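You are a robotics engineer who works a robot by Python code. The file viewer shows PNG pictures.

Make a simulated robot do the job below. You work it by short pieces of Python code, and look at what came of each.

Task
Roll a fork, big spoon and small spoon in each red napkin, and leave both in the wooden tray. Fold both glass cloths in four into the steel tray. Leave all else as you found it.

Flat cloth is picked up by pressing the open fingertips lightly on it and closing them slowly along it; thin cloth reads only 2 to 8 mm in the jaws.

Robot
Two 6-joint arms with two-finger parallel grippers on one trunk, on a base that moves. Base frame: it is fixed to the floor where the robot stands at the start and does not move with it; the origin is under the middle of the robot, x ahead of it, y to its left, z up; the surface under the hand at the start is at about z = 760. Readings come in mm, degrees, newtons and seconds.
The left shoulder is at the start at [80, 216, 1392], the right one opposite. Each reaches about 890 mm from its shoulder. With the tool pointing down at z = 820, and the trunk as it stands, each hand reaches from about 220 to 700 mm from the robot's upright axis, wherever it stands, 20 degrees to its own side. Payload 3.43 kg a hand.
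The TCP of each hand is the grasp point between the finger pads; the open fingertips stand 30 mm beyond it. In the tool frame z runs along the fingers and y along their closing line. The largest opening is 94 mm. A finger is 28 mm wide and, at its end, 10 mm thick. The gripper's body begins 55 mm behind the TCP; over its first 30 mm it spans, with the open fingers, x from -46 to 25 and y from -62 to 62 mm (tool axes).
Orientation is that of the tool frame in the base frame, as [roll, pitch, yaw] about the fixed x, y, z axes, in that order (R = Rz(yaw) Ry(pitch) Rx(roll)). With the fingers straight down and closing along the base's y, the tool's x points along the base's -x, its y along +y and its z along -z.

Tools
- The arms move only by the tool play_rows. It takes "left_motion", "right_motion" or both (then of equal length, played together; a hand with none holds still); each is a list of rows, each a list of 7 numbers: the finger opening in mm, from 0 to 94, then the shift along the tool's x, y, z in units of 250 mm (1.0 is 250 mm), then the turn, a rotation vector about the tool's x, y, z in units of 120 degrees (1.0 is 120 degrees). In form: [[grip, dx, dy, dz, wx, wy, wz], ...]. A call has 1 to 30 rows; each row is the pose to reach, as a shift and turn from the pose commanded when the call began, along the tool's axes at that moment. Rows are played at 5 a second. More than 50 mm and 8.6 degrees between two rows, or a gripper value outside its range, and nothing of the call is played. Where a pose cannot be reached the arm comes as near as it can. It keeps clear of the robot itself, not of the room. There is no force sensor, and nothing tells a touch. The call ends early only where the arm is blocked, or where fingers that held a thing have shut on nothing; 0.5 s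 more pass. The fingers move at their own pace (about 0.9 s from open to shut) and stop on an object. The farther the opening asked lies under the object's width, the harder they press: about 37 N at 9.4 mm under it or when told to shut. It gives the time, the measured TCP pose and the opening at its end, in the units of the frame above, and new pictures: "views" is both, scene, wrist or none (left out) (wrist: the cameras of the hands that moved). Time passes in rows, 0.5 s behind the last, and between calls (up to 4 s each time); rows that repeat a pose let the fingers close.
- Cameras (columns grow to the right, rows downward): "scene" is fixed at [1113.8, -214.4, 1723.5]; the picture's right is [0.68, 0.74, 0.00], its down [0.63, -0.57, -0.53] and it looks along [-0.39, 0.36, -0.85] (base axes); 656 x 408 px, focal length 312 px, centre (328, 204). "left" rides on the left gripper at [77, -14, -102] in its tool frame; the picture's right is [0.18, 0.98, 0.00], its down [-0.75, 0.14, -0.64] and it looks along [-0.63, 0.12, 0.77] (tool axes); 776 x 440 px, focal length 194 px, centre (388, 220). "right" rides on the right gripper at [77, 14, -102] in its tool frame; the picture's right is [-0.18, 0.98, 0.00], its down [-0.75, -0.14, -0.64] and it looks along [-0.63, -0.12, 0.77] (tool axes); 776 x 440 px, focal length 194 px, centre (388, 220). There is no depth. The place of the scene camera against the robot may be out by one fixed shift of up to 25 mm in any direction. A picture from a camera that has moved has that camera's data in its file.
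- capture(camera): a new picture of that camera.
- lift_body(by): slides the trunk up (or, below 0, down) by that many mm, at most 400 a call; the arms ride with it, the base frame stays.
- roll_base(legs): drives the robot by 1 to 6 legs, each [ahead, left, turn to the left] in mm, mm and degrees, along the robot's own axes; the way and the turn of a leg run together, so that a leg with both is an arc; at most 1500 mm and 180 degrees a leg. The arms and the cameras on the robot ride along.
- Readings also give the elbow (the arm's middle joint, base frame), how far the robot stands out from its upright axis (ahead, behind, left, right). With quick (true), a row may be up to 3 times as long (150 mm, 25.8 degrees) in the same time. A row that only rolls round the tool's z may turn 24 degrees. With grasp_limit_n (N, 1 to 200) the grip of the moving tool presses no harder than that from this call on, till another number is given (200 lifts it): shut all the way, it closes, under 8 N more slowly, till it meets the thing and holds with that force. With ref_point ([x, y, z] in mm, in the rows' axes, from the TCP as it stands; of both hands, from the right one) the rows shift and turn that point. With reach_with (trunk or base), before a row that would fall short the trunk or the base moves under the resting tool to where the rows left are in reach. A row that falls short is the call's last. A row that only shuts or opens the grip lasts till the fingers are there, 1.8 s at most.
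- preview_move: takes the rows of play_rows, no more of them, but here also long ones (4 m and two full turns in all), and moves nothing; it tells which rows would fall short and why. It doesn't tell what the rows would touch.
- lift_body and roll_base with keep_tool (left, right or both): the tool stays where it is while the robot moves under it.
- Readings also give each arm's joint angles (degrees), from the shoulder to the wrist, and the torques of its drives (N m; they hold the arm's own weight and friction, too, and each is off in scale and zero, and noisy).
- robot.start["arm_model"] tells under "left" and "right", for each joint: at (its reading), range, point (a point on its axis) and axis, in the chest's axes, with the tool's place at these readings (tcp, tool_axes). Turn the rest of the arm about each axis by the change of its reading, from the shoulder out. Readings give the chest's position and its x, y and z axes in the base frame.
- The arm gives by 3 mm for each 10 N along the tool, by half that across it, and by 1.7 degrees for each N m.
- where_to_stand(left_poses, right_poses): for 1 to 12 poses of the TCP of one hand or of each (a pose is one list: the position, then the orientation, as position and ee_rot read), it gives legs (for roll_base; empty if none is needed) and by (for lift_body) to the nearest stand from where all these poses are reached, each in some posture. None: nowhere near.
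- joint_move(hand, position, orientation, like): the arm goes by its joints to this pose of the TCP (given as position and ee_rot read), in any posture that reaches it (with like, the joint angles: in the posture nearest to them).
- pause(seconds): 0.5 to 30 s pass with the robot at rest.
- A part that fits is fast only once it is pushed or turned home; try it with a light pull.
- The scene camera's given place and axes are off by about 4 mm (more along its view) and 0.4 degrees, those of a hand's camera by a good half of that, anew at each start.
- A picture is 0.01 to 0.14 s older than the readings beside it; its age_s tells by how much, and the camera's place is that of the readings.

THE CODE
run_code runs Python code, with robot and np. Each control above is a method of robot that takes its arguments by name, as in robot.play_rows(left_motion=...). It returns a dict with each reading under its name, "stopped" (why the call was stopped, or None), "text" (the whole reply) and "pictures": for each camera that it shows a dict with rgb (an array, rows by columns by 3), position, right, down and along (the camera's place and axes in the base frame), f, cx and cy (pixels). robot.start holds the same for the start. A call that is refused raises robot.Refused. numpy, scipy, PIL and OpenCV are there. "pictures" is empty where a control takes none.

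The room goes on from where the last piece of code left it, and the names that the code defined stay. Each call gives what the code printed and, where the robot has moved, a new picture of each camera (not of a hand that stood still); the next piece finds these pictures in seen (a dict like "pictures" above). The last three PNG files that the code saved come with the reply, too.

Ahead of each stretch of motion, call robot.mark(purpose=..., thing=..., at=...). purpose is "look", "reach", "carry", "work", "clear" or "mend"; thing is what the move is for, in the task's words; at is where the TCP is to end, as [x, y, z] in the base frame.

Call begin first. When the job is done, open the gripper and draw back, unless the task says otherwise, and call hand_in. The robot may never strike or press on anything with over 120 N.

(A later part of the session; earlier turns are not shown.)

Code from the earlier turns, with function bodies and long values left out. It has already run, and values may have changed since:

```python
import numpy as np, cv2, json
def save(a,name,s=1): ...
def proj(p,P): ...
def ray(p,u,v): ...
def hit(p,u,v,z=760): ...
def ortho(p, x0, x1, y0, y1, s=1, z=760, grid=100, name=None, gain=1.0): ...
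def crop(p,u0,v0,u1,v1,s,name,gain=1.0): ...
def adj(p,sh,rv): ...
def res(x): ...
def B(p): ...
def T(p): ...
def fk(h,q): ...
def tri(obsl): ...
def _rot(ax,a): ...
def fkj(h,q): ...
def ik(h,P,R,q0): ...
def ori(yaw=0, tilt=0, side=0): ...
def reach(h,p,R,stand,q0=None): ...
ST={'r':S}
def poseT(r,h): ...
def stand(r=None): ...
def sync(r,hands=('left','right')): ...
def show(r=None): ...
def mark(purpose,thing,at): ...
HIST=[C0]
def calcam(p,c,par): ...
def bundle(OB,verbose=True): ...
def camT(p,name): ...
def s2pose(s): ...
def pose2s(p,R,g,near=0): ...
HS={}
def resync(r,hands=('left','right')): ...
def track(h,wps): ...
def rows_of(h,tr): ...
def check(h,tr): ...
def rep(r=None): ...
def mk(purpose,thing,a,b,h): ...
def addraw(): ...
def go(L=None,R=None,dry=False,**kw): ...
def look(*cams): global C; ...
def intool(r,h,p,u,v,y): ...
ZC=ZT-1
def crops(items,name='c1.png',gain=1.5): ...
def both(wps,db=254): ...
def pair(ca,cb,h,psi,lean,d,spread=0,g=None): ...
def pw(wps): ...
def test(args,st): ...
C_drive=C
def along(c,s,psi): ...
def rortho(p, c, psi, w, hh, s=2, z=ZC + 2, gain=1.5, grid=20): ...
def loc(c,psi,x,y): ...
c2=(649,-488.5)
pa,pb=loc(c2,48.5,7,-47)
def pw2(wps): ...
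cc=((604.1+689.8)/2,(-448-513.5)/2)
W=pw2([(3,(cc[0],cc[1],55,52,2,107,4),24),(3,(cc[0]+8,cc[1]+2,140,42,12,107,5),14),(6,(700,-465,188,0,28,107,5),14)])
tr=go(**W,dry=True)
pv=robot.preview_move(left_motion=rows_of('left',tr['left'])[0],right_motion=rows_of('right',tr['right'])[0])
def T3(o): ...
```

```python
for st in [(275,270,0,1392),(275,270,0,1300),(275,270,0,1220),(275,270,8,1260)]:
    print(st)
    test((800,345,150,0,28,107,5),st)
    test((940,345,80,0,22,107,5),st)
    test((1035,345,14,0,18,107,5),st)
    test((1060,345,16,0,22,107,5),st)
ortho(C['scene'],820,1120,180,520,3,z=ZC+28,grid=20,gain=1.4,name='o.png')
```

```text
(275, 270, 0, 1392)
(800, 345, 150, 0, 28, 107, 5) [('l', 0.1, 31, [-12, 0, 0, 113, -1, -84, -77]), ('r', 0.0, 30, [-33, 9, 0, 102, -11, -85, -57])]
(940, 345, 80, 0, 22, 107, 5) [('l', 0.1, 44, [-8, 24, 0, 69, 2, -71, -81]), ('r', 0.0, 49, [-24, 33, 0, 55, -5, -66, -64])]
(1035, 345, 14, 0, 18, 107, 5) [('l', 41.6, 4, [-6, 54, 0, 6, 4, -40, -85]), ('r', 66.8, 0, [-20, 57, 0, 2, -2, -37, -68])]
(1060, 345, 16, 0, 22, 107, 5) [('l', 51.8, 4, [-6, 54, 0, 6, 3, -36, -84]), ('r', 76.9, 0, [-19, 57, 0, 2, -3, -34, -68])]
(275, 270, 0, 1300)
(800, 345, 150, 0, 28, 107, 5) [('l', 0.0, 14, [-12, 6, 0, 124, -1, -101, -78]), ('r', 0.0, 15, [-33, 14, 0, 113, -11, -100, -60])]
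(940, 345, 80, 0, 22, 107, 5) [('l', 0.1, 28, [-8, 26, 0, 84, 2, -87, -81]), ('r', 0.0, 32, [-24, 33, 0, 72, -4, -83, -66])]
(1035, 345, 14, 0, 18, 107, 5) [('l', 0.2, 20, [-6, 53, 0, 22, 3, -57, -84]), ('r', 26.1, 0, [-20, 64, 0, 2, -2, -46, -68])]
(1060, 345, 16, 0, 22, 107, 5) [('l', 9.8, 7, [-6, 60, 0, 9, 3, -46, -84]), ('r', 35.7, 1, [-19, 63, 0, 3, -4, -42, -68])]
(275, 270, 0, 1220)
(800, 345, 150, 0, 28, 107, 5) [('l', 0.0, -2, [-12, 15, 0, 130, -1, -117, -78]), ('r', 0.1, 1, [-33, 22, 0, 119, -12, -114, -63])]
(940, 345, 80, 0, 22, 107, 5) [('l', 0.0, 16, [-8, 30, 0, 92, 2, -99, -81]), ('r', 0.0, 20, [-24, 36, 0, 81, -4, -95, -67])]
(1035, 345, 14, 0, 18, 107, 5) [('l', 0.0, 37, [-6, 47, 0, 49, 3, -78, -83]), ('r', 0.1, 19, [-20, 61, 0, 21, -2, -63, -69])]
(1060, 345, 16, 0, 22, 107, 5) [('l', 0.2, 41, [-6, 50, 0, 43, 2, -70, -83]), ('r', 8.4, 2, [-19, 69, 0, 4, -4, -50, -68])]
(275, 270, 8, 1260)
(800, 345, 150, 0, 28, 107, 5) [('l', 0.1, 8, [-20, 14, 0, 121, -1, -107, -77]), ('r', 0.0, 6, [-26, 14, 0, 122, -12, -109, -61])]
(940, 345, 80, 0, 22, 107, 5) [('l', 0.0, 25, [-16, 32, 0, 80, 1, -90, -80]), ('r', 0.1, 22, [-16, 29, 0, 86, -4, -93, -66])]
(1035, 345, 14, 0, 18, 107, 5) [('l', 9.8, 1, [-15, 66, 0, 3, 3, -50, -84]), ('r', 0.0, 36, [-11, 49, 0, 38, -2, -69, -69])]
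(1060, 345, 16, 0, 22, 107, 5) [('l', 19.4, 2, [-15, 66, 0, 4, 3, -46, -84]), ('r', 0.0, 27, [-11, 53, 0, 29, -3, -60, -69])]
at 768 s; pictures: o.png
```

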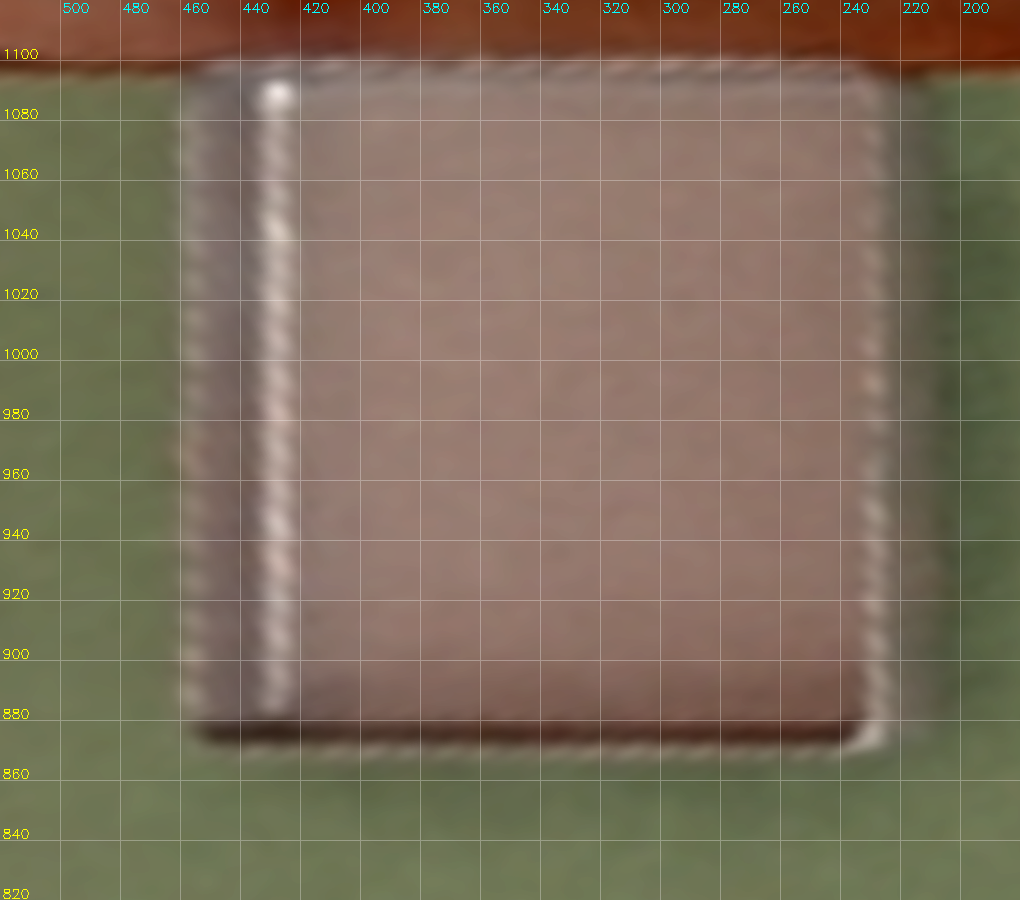

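```python
mk('carry','blue glass cloth, folded in four, to the steel tray',1035,345,15)
r=robot.roll_base(legs=[[83,712,0]]); print(r['stopped']); resync(r); print(stand(),HS, r['left_grip_width'], r['right_grip_width'])
look('scene','left','right')
ims=[ortho(C[c],760,1120,150,520,1.4,z=ZC+28,grid=50,gain=1.5) for c in('scene','left','right')]
save(np.hstack(ims),'o.png')
```

```text
None
(np.float64(268.2270265228019), np.float64(266.4730234803067), np.float64(0.7739272738259511), np.float64(1392.5)) {'left': array([776.82, 305.69, 202.06, -88.95,  28.28,  -4.4 ,   0.  ]), 'right': array([778.14, 198.68, 188.23,  91.05,  28.02,   5.29,   0.  ])} 2.2 6.3
at 773 s; pictures: scene, right, left, o.png
```

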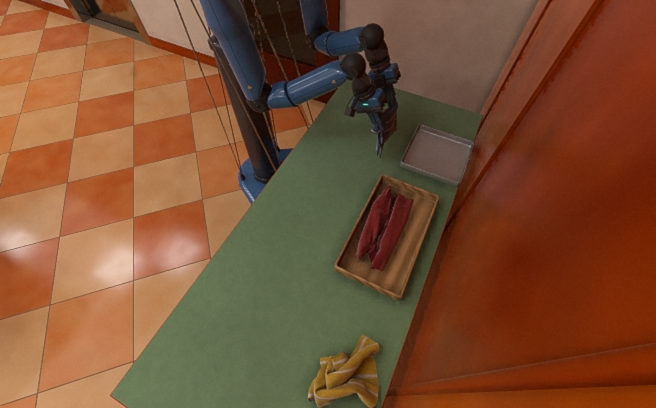

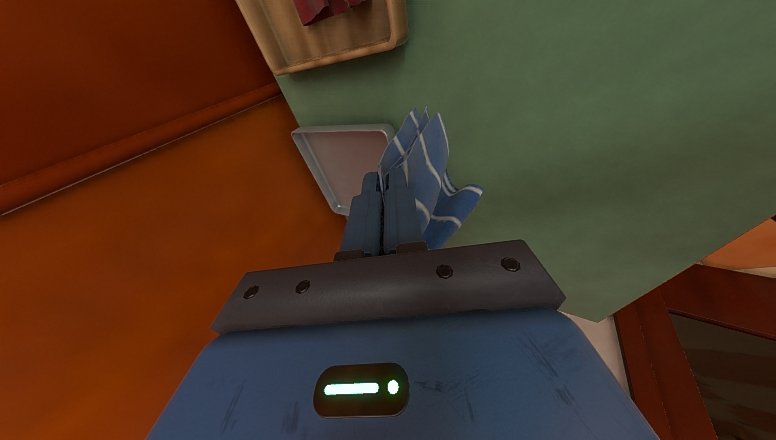

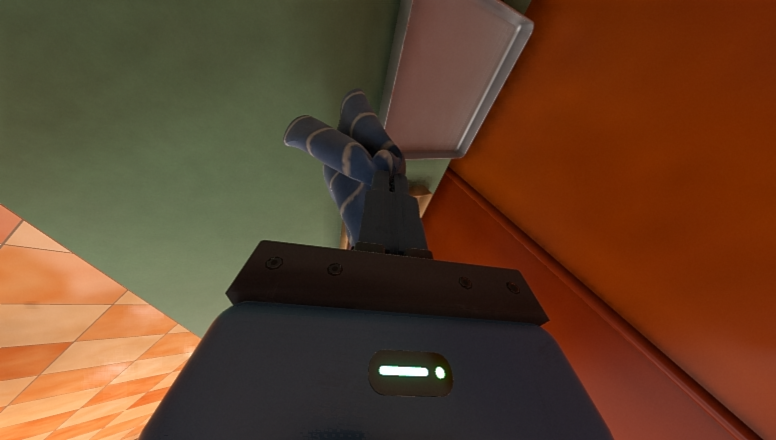

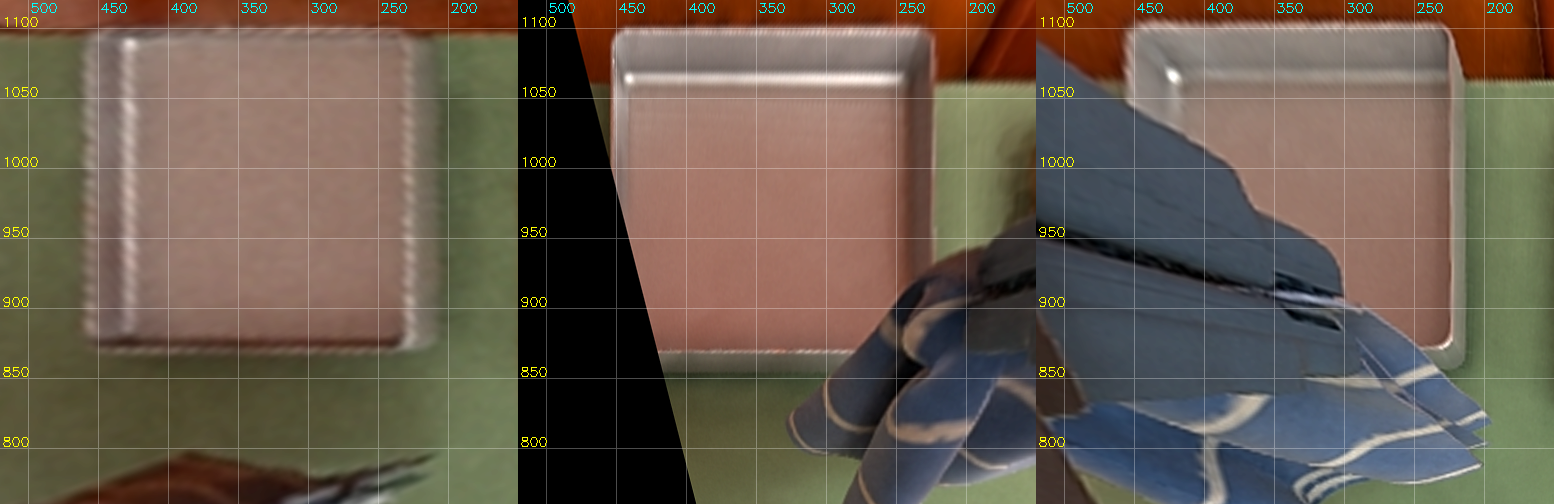

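```python
st=stand()
for zc in (1392,1230,1200):
    s_=(st[0],st[1],st[2],zc); print(zc); test((955,336,72,0,24,107,5),s_); test((1042,336,14,0,20,107,5),s_)
W=pw2([(3,(800,322,184,0,28,107,5),14),(2,(845,336,150,0,27,107,5),12),(2,(900,336,106,0,25,107,5),10),(3,(955,336,70,0,24,107,5),8)])
r=go(**W)
look('scene','left','right')
crops([(C['scene'],370,80,490,200,5)],name='c1.png',gain=1.6)
```

```text
1392
(955, 336, 72, 0, 24, 107, 5) [('l', 0.0, 50, [-9, 28, 0, 61, 1, -65, -81]), ('r', 0.0, 47, [-22, 35, 0, 49, -5, -60, -65])]
(1042, 336, 14, 0, 20, 107, 5) [('l', 50.7, 3, [-8, 55, 0, 5, 3, -38, -84]), ('r', 69.4, 0, [-18, 57, 0, 2, -2, -36, -69])]
1230
(955, 336, 72, 0, 24, 107, 5) [('l', 0.1, 23, [-9, 31, 0, 85, 1, -92, -80]), ('r', 0.0, 26, [-22, 36, 0, 77, -5, -89, -67])]
(1042, 336, 14, 0, 20, 107, 5) [('l', 0.0, 38, [-8, 50, 0, 40, 2, -70, -83]), ('r', 2.9, 8, [-18, 65, 0, 10, -2, -54, -69])]
1200
(955, 336, 72, 0, 24, 107, 5) [('l', 0.1, 19, [-9, 33, 0, 88, 1, -96, -80]), ('r', 0.0, 22, [-22, 38, 0, 79, -5, -93, -68])]
(1042, 336, 14, 0, 20, 107, 5) [('l', 0.0, 39, [-8, 50, 0, 47, 2, -76, -82]), ('r', 0.1, 26, [-18, 59, 0, 28, -2, -67, -70])]
t=775.8 zc=1392 | L [954.8, 390.1, 78.4, -90.1, 24.2, -4.8, 2.2] err [-0.2, 0.6, 0.4] | R [955.2, 283.0, 69.9, 90.1, 24.2, 5.0, 6.3] err [0.2, 0.5, -0.1]
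at 776 s; pictures: scene, right, left, c1.png
```

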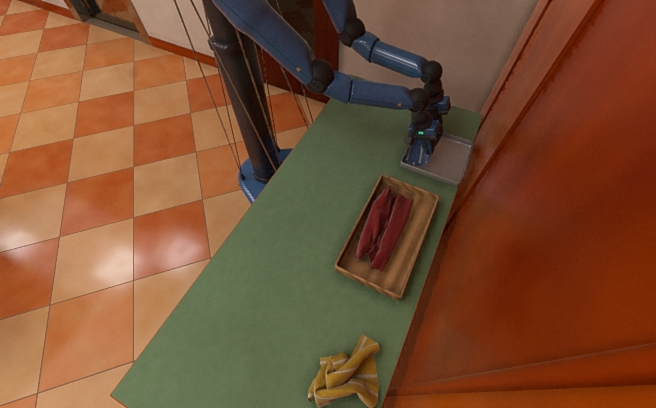

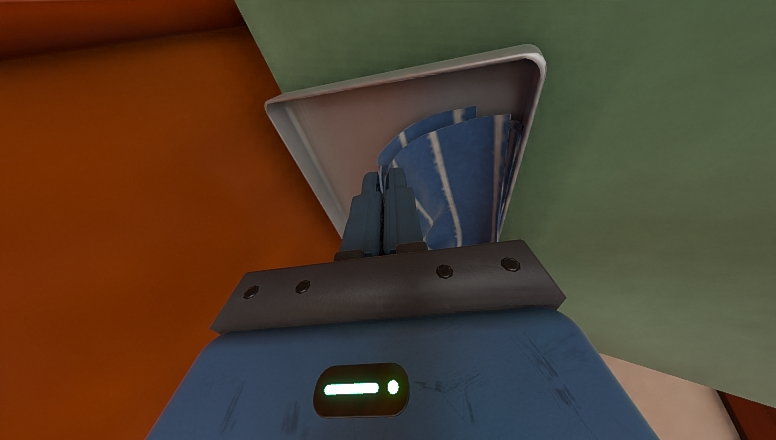

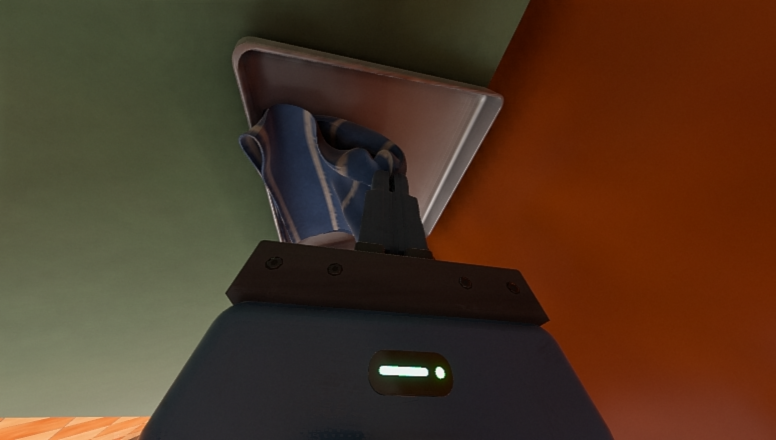

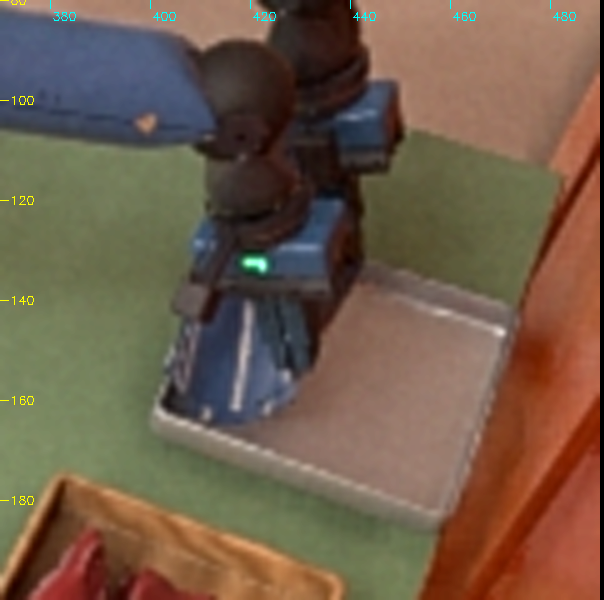

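```python
r=robot.lift_body(by=-190,keep_tool='both'); print(r['stopped'],stand(r)); resync(r); print(HS, r['left_grip_width'], r['right_grip_width'])
if not r['stopped']:
    W=pw2([(3,(1008,336,40,0,21,107,5),8),(3,(1040,336,17,0,18,107,5),6)])
    r=go(**W)
look('scene','left','right')
crops([(C['scene'],380,100,490,200,6)],name='c1.png',gain=1.6)
ims=[ortho(C[c],850,1120,200,480,2,z=ZC+8,grid=20,gain=1.7) for c in('left','right')]
save(np.hstack(ims),'o.png')
```

```text
None (np.float64(268.59234412204165), np.float64(267.72463965617123), np.float64(0.7813551322143367), np.float64(1204.6))
{'left': array([955.48, 390.11,  78.51, -90.08,  24.09,  -4.83,   0.  ]), 'right': array([956.08, 283.2 ,  70.94,  90.14,  24.19,   4.96,   0.  ])} 2.2 6.3
t=781.2 zc=1202 | L [1039.9, 389.1, 22.9, -89.8, 17.8, -5.0, 2.2] err [-0.1, -0.4, -0.1] | R [1039.1, 282.8, 15.7, 89.7, 17.7, 5.1, 6.3] err [-0.9, 0.3, -1.3]
at 781 s; pictures: scene, right, left, c1.png, o.png
```

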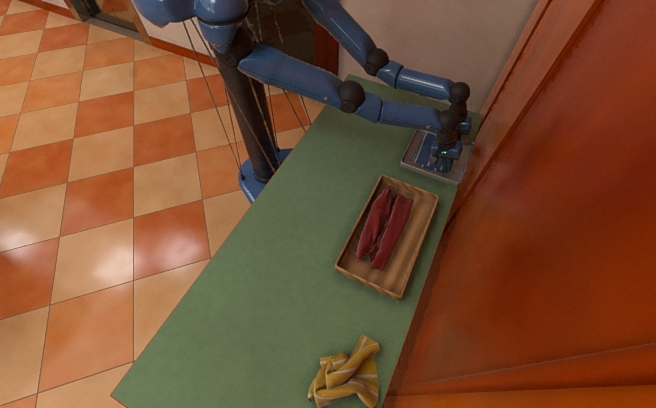

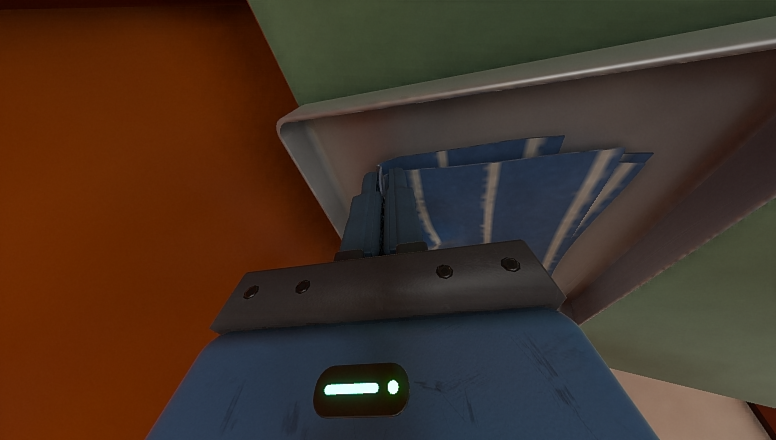

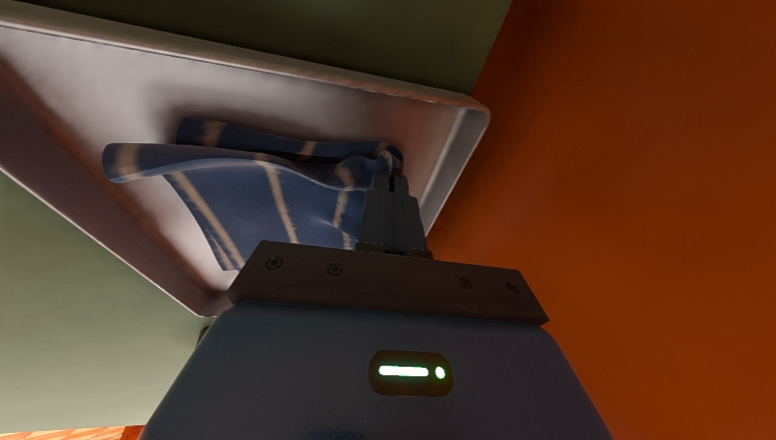

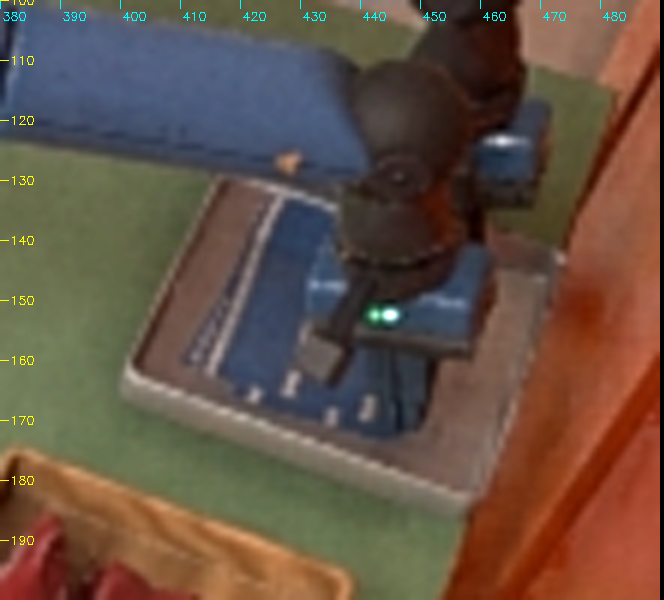

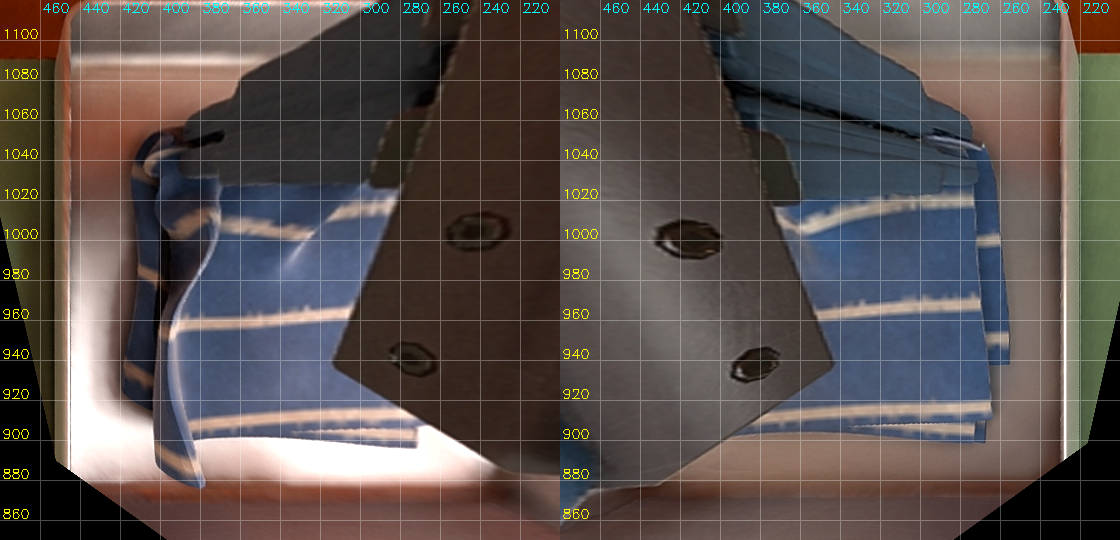

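```python
mk('clear','blue glass cloth in the steel tray',1050,336,70)
W=pw2([(2,(1041,336,16,0,18,107,5,22),3),(2,(1054,336,25,0,20,108,5,24),0),(2,(1062,336,44,0,24,110,5,24),-2),(2,(1050,336,75,0,26,116,5,24),0)])
tr=go(**W,dry=True)
r=go(**W)
look('scene','left','right')
crops([(C['scene'],380,100,490,200,6)],name='c1.png',gain=1.6)
ims=[ortho(C[c],850,1120,200,480,2,z=ZC+8,grid=20,gain=1.7) for c in('left','right')]
save(np.hstack(ims),'o.png')
```

```text
left rows 8 step [18.9  2. ] margin ((np.float64(33.4), 7, array([ -8.,  48.,   0.,  60.,   2., -82., -82.])), 223)
right rows 8 step [18.2  2. ] margin ((np.float64(10.5), 3, array([-18.,  68.,   0.,  12.,  -2., -59., -70.])), 253)
t=783.3 zc=1203 | L [1049.7, 394.1, 74.3, -90.0, 25.8, -5.3, 22.2] err [-0.3, 0.1, -0.7] | R [1048.9, 278.3, 74.0, 90.1, 26.0, 5.0, 22.6] err [-1.1, 0.3, -1.0]
at 783 s; pictures: scene, right, left, c1.png, o.png
```

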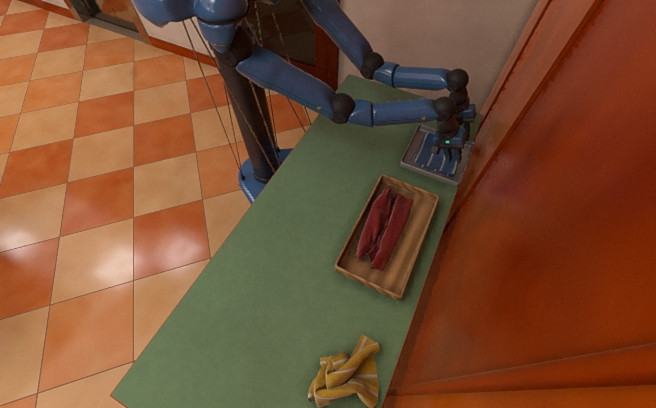

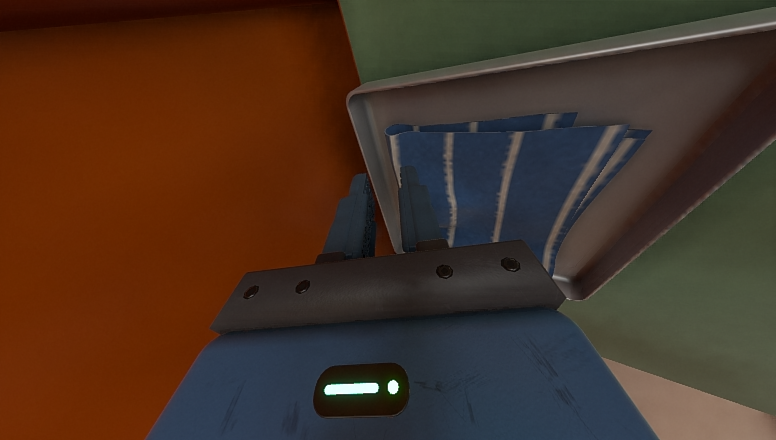

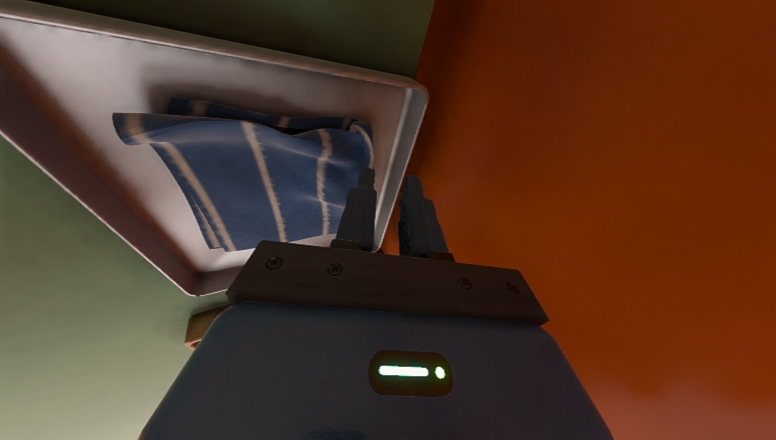

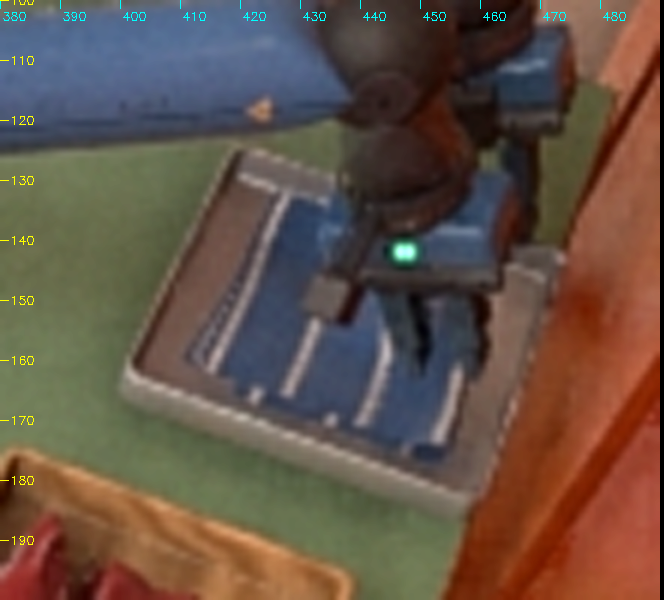

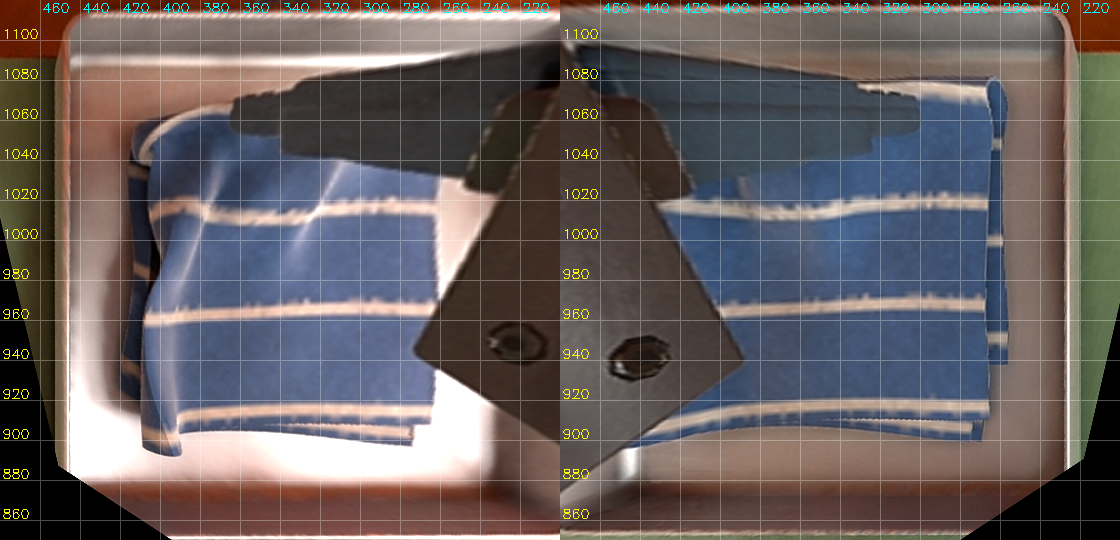

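```python
crops([(C['left'],90,80,390,270,4)],name='c1.png',gain=2.2)
crops([(C['right'],370,90,670,300,4)],name='c2.png',gain=2.2)
print(C['left']['position']-[0,0,ZC],C['right']['position']-[0,0,ZC])
```

```text
[977.09 479.2  181.43] [980.36 192.63 179.32]
at 783 s; pictures: c1.png, c2.png
```

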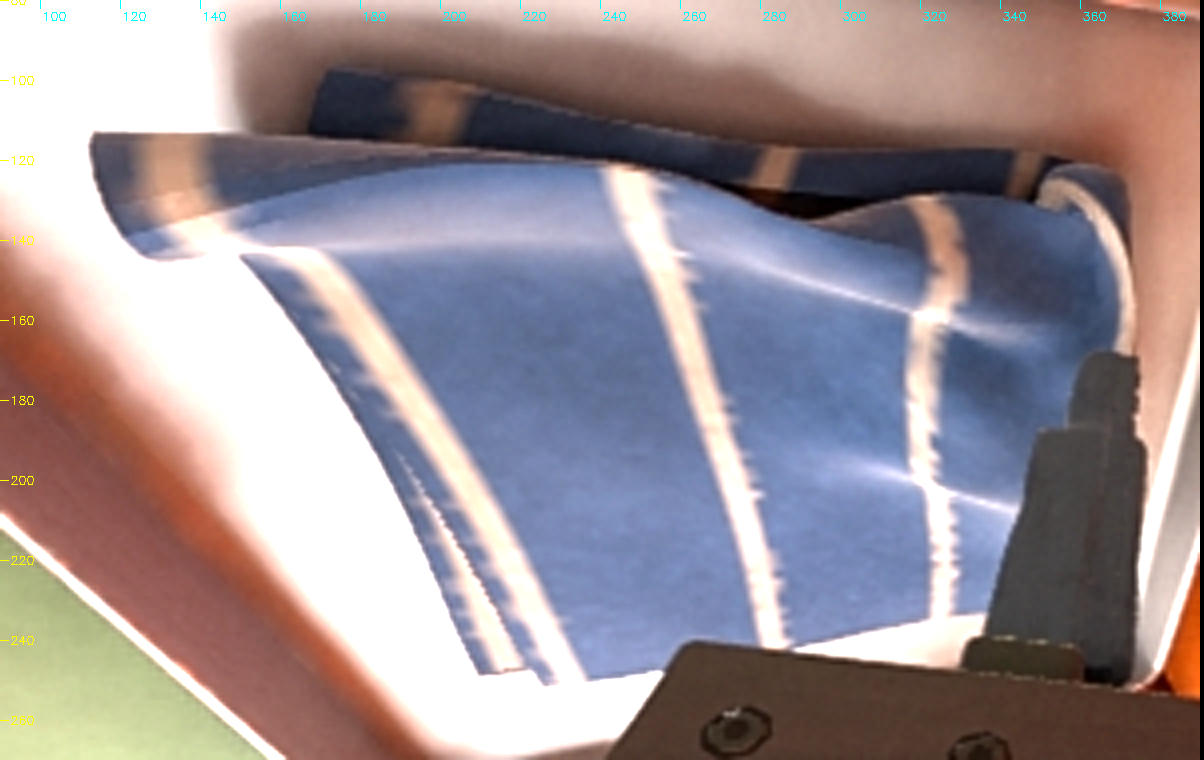

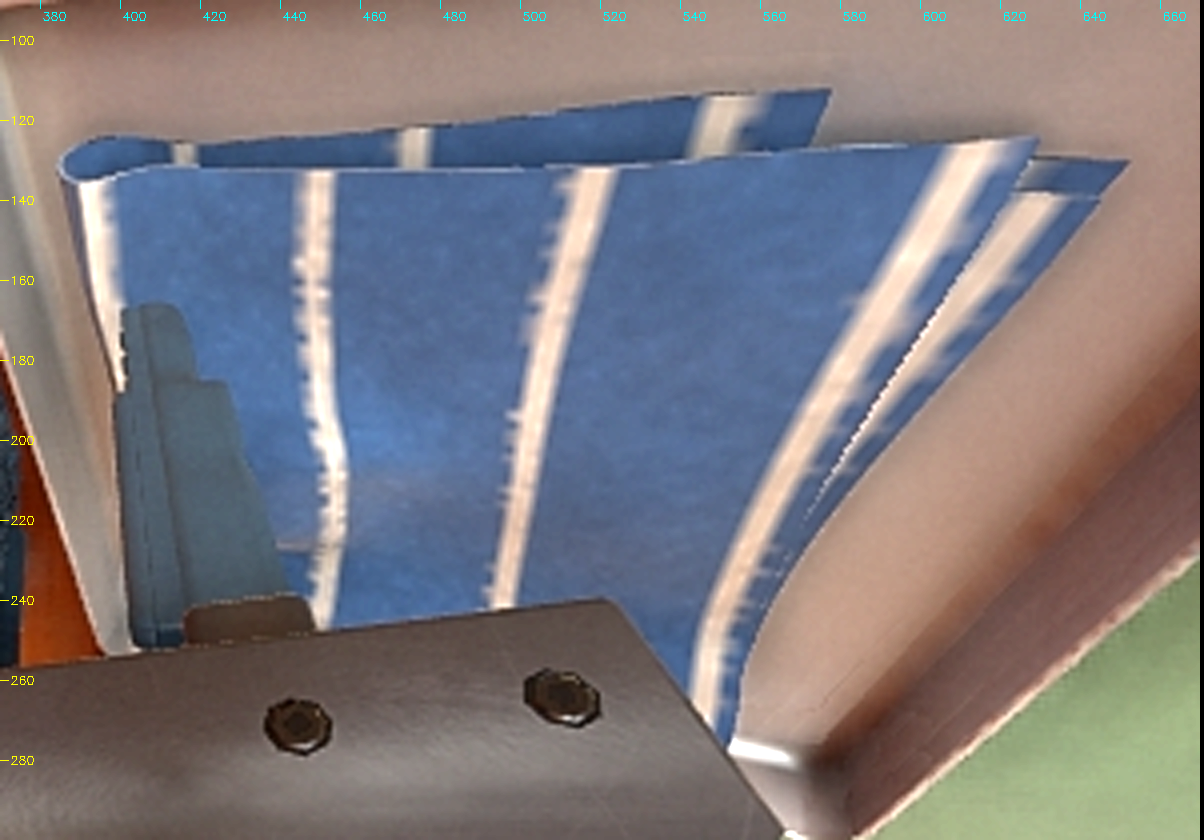

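```python
mk('work','blue glass cloth: pat its folded edge flat',957,410,8)
W=dict(L=[(4,dict(a=957,b=390,h=50,tilt=2,side=0,g=62)),(2,dict(b=400,h=26,tilt=0)),(2,dict(b=410,h=7.5)),(1,dict(h=7.5)),(3,dict(a=950,b=414,h=55,tilt=8)),(2,dict(a=915,b=405,h=90,tilt=22,g=40))],
       R=[(6,dict(a=930,b=215,h=92,tilt=24,side=0,g=36))])
tr=go(**W,dry=True)
r=go(**W)
look('scene','left','right')
crops([(C['scene'],380,100,490,200,6)],name='c1.png',gain=1.6)
ims=[ortho(C[c],850,1120,200,480,2,z=ZC+8,grid=20,gain=1.7) for c in('left','right')]
save(np.hstack(ims),'o.png')
```

```text
left rows 14 step [29.1  7.8] margin ((np.float64(8.7), 12, array([  -9.,   35.,    0.,   86.,   -2., -106.,  -83.])), 145)
right rows 14 step [29.1  1.2] margin ((np.float64(13.3), 13, array([ -18.,   33.,    0.,   92.,   -8., -102.,  -75.])), 156)
t=787.3 zc=1203 | L [914.9, 404.6, 89.5, -90.0, 21.8, -0.4, 39.6] err [-0.1, -0.4, -0.5] | R [928.7, 215.0, 91.6, 90.0, 24.0, 0.3, 35.5] err [-1.3, -0.0, -0.4]
at 787 s; pictures: scene, right, left, c1.png, o.png
```

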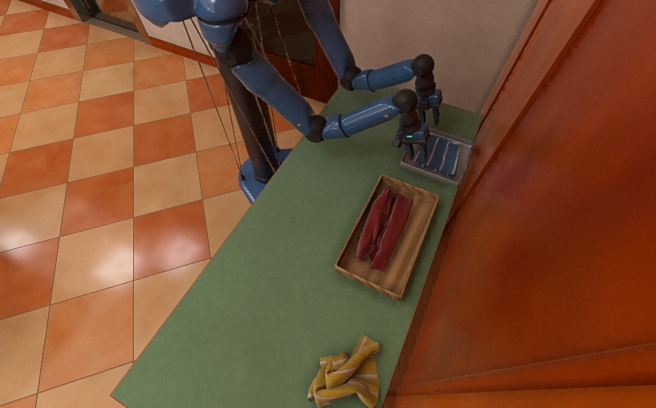

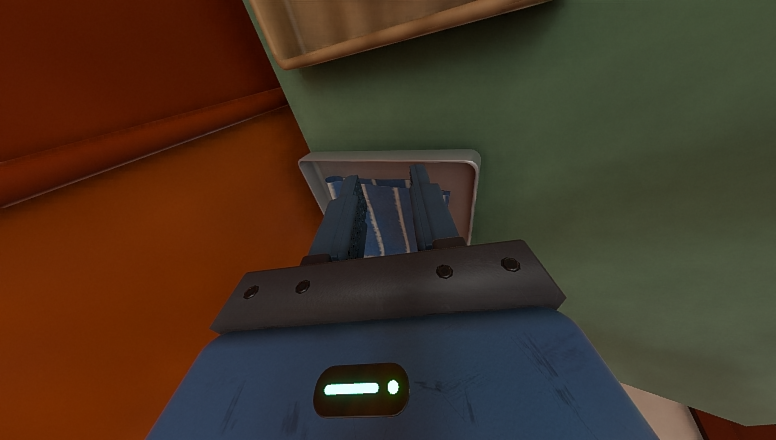

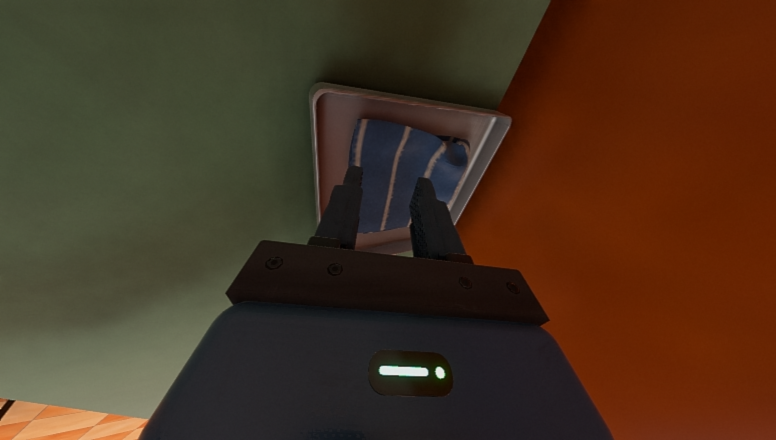

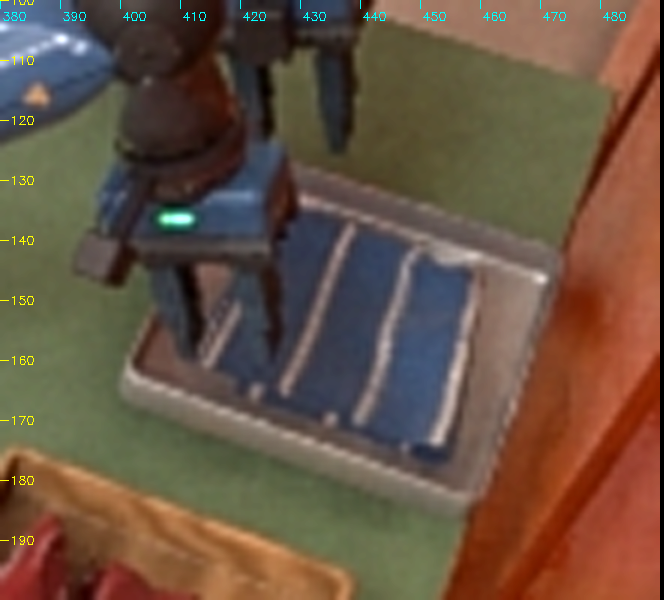

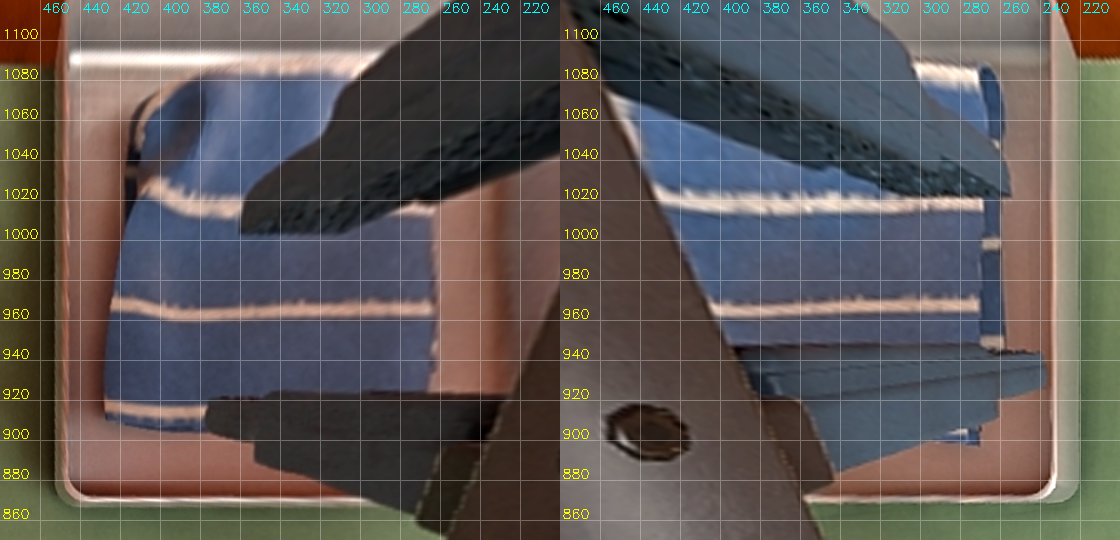

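```python
ctr=np.array([985,-510,ZC+15])
cand=[];seen_ids=set()
for i,Hh in enumerate(HIST):
    for c in('left','right'):
        if c in Hh and id(Hh[c]) not in seen_ids:
            p=Hh[c]; seen_ids.add(id(p)); uv,z=proj(p,ctr)
            d=np.linalg.norm(p['position']-ctr)
            if z>0 and 60<uv[0]<716 and 30<uv[1]<230 and d<430: cand.append((round(d),i,c,uv.round(0).tolist(),(p['position']-[0,0,ZC]).round(0).tolist()))
cand.sort(); print(len(HIST))
for x in cand[:14]: print(x)
print(tri([(C_drive['scene'],366,335)]) if False else '')
ims=[ortho(HIST[i][c],860,1110,-650,-370,2.2,z=ZC+8,grid=50,gain=1.5) for d,i,c,_,_ in cand[:4]]
save(np.vstack([np.hstack(ims[:2]),np.hstack(ims[2:])]),'o.png')
```

```text
150
(314, 83, 'right', [107.0, 32.0], [765.0, -456.0, 232.0])
(321, 133, 'right', [369.0, 155.0], [800.0, -621.0, 253.0])
(337, 138, 'left', [437.0, 60.0], [841.0, -377.0, 289.0])
(351, 108, 'right', [157.0, 165.0], [708.0, -556.0, 226.0])
(351, 109, 'right', [157.0, 165.0], [708.0, -555.0, 226.0])
(351, 116, 'right', [158.0, 165.0], [708.0, -556.0, 227.0])
(352, 111, 'right', [158.0, 165.0], [708.0, -555.0, 227.0])
(352, 112, 'right', [157.0, 165.0], [708.0, -555.0, 227.0])
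(417, 139, 'left', [610.0, 102.0], [694.0, -231.0, 120.0])
(423, 126, 'right', [235.0, 39.0], [589.0, -452.0, 151.0])
(423, 127, 'right', [235.0, 39.0], [589.0, -452.0, 151.0])
(423, 128, 'right', [235.0, 39.0], [589.0, -452.0, 151.0])
at 787 s; pictures: o.png
```

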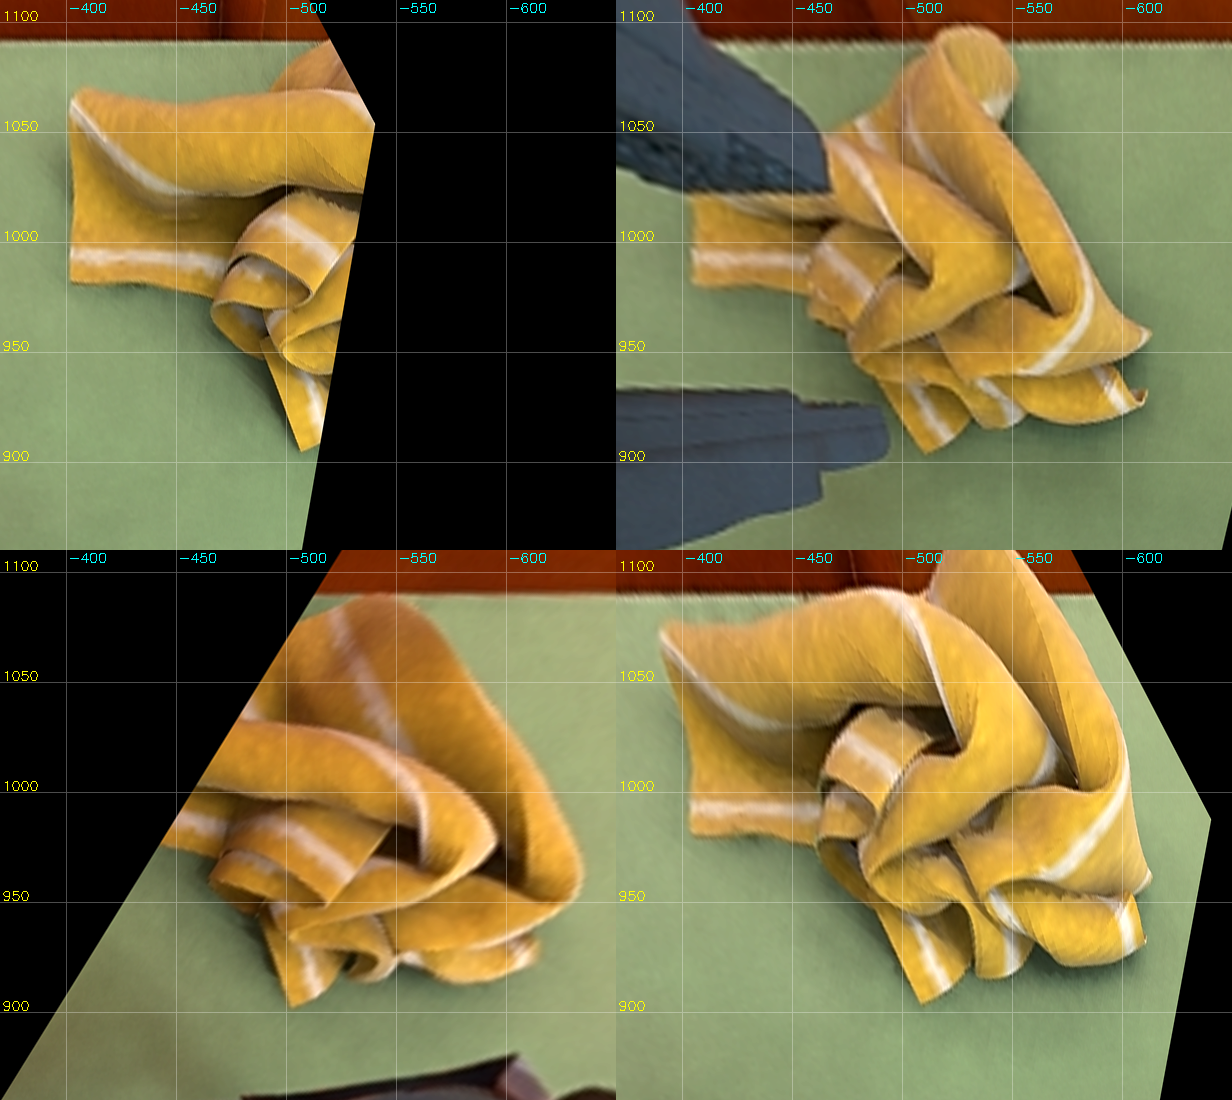

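```python
mk('reach','yellow glass cloth, its left corner',1000,-431,0)
r=robot.roll_base(legs=[[-6,-706,-0.8]]); print(r['stopped']); resync(r); print(stand(),HS)
look('scene','left','right')
ims=[ortho(C[c],860,1110,-650,-370,2,z=ZC+3,grid=50,gain=1.5) for c in('left','right')]
save(np.hstack(ims),'o.png')
st=stand()
for t in (8,12,16):
    q,e,m,ps=reach('left',*s2pose([1000,-431,0,0,t,0,0]),st); print(t,round(e,1),round(m),q.round())
```

```text
None
(np.float64(264.76118164156526), np.float64(-434.5277168326113), np.float64(-0.4573082215105722), np.float64(1202.6)) {'left': array([ 913.63, -311.15,   90.05,  -91.26,   21.79,   -0.77,   40.  ]), 'right': array([ 923.67, -500.67,   91.67,   88.72,   23.9 ,   -0.42,   36.  ])}
8 3.5 7 [-18.  68.   0.   9.  -3. -69.  20.]
12 0.0 30 [-19.  57.   0.  32.  -4. -77.  20.]
16 0.1 37 [-19.  51.   0.  42.  -5. -78.  20.]
at 792 s; pictures: scene, right, left, o.png
```

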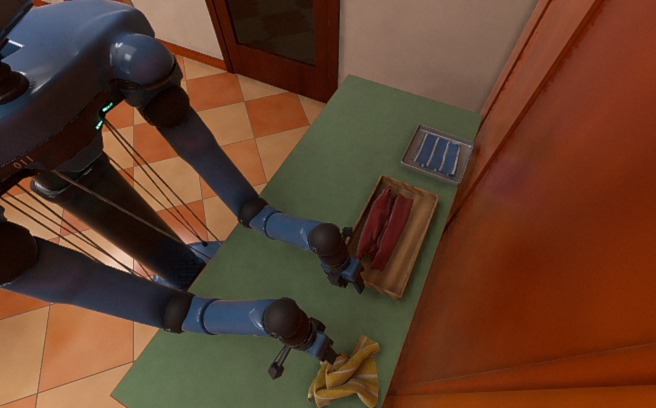

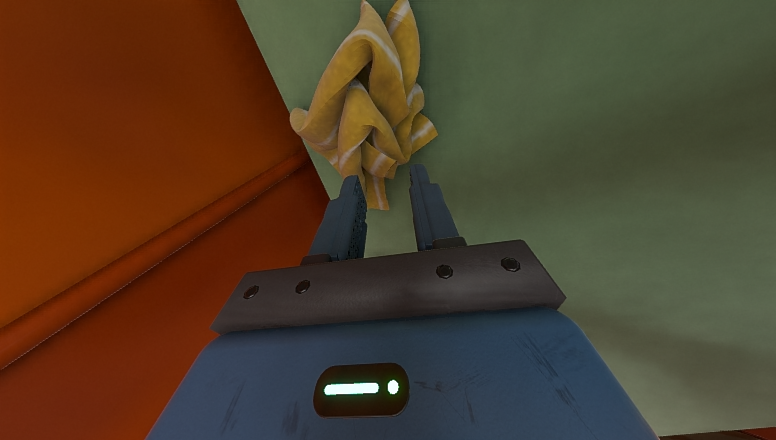

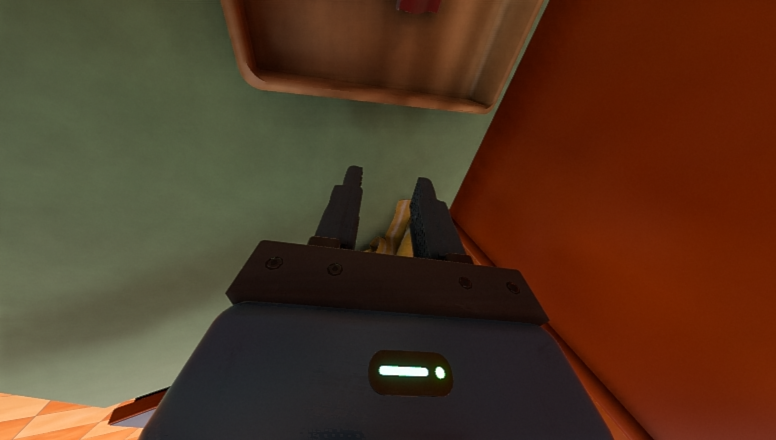

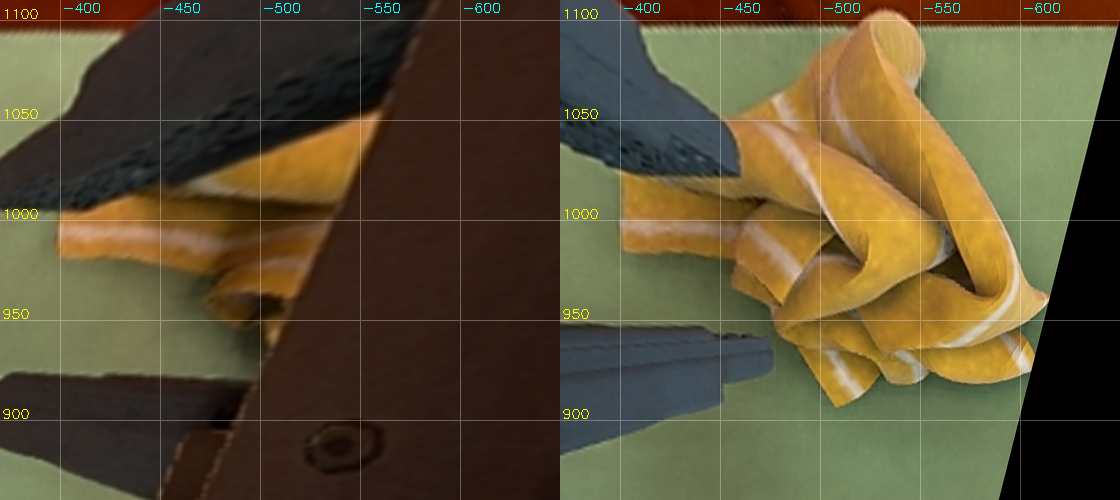

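```python
W=dict(L=[(7,dict(a=940,b=-385,h=62,yaw=-32,tilt=17,side=0,g=34)),(4,dict(a=975,b=-427,h=18,yaw=0,tilt=13)),(2,dict(a=996,b=-428,h=8)),(2,dict(a=998,h=-0.6)),(1,dict(h=-0.6)),(4,dict(g=0))],
       R=[(5,dict(a=880,b=-590,h=92,yaw=52,tilt=22,side=0)),(8,dict(a=860,b=-610,h=75,yaw=-8,tilt=14,g=30))])
tr=go(**W,dry=True)
pv=robot.preview_move(left_motion=rows_of('left',tr['left'])[0],right_motion=rows_of('right',tr['right'])[0]); print(pv['text'][:600])
if 'every row' in pv['text']:
    r=go(**W)
    look('scene','left','right')
    crops([(C['left'],280,100,560,260,4)],name='c1.png',gain=2)
```

```text
left rows 24 step [13.3  7.9] margin ((np.float64(9.5), 0, array([ -10.,   30.,    0.,   96.,   -3., -105.,  -78.])), 147)
right rows 24 step [18.6  7.5] margin ((np.float64(-0.1), 23, array([  -6.,   26.,    0.,  103.,   -1., -115.,   12.])), 129)
every row is in reach
right rows 24 step [18.6  7.5] margin ((np.float64(-0.1), 23, array([  -6.,   26.,    0.,  103.,   -1., -115.,   12.])), 129)
Traceback (most recent call last):
  File "code207", line 6, in <module>
    r=go(**W)
  File "code17", line 17, in go
    return _go(W.get('left'),W.get('right'),dry=dry,**kw)
  File "code12", line 65, in go
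    if not ok: raise RuntimeError('plan rejected, rows=%d'%n)
               ^^^^^^^^^^^^^^^^^^^^^^^^^^^^^^^^^^^^^^^^^^^^^^
RuntimeError: plan rejected, rows=24
at 792 s; pictures: scene
```

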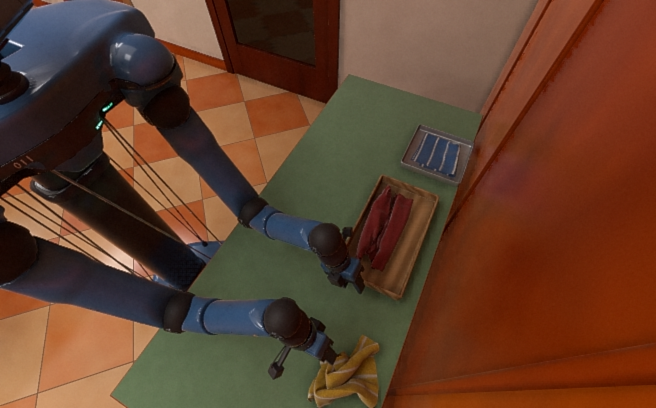

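```python
q,e,m,ps=reach('right',*s2pose([920,-512,-3,-66,0,0,0]),stand()); print(round(e,1),round(m),q.round())
W['R']=[(5,dict(a=890,b=-590,h=92,yaw=52,tilt=24,side=0)),(8,dict(a=875,b=-612,h=72,yaw=-8,tilt=21,g=30))]
r=go(**W)
look('scene','left','right')
crops([(C['left'],280,100,560,260,4)],name='c1.png',gain=2)
```

```text
0.0 13 [ -14.   43.    0.   59.   -0. -102.   80.]
t=798.3 zc=1203 | L [998.2, -427.6, 2.4, -0.2, 13.2, -0.1, 1.9] err [0.2, 0.4, 3.0] | R [875.0, -611.4, 72.2, -7.8, 21.3, -0.0, 29.6] err [0.0, 0.6, 0.2]
at 798 s; pictures: scene, right, left, c1.png
```

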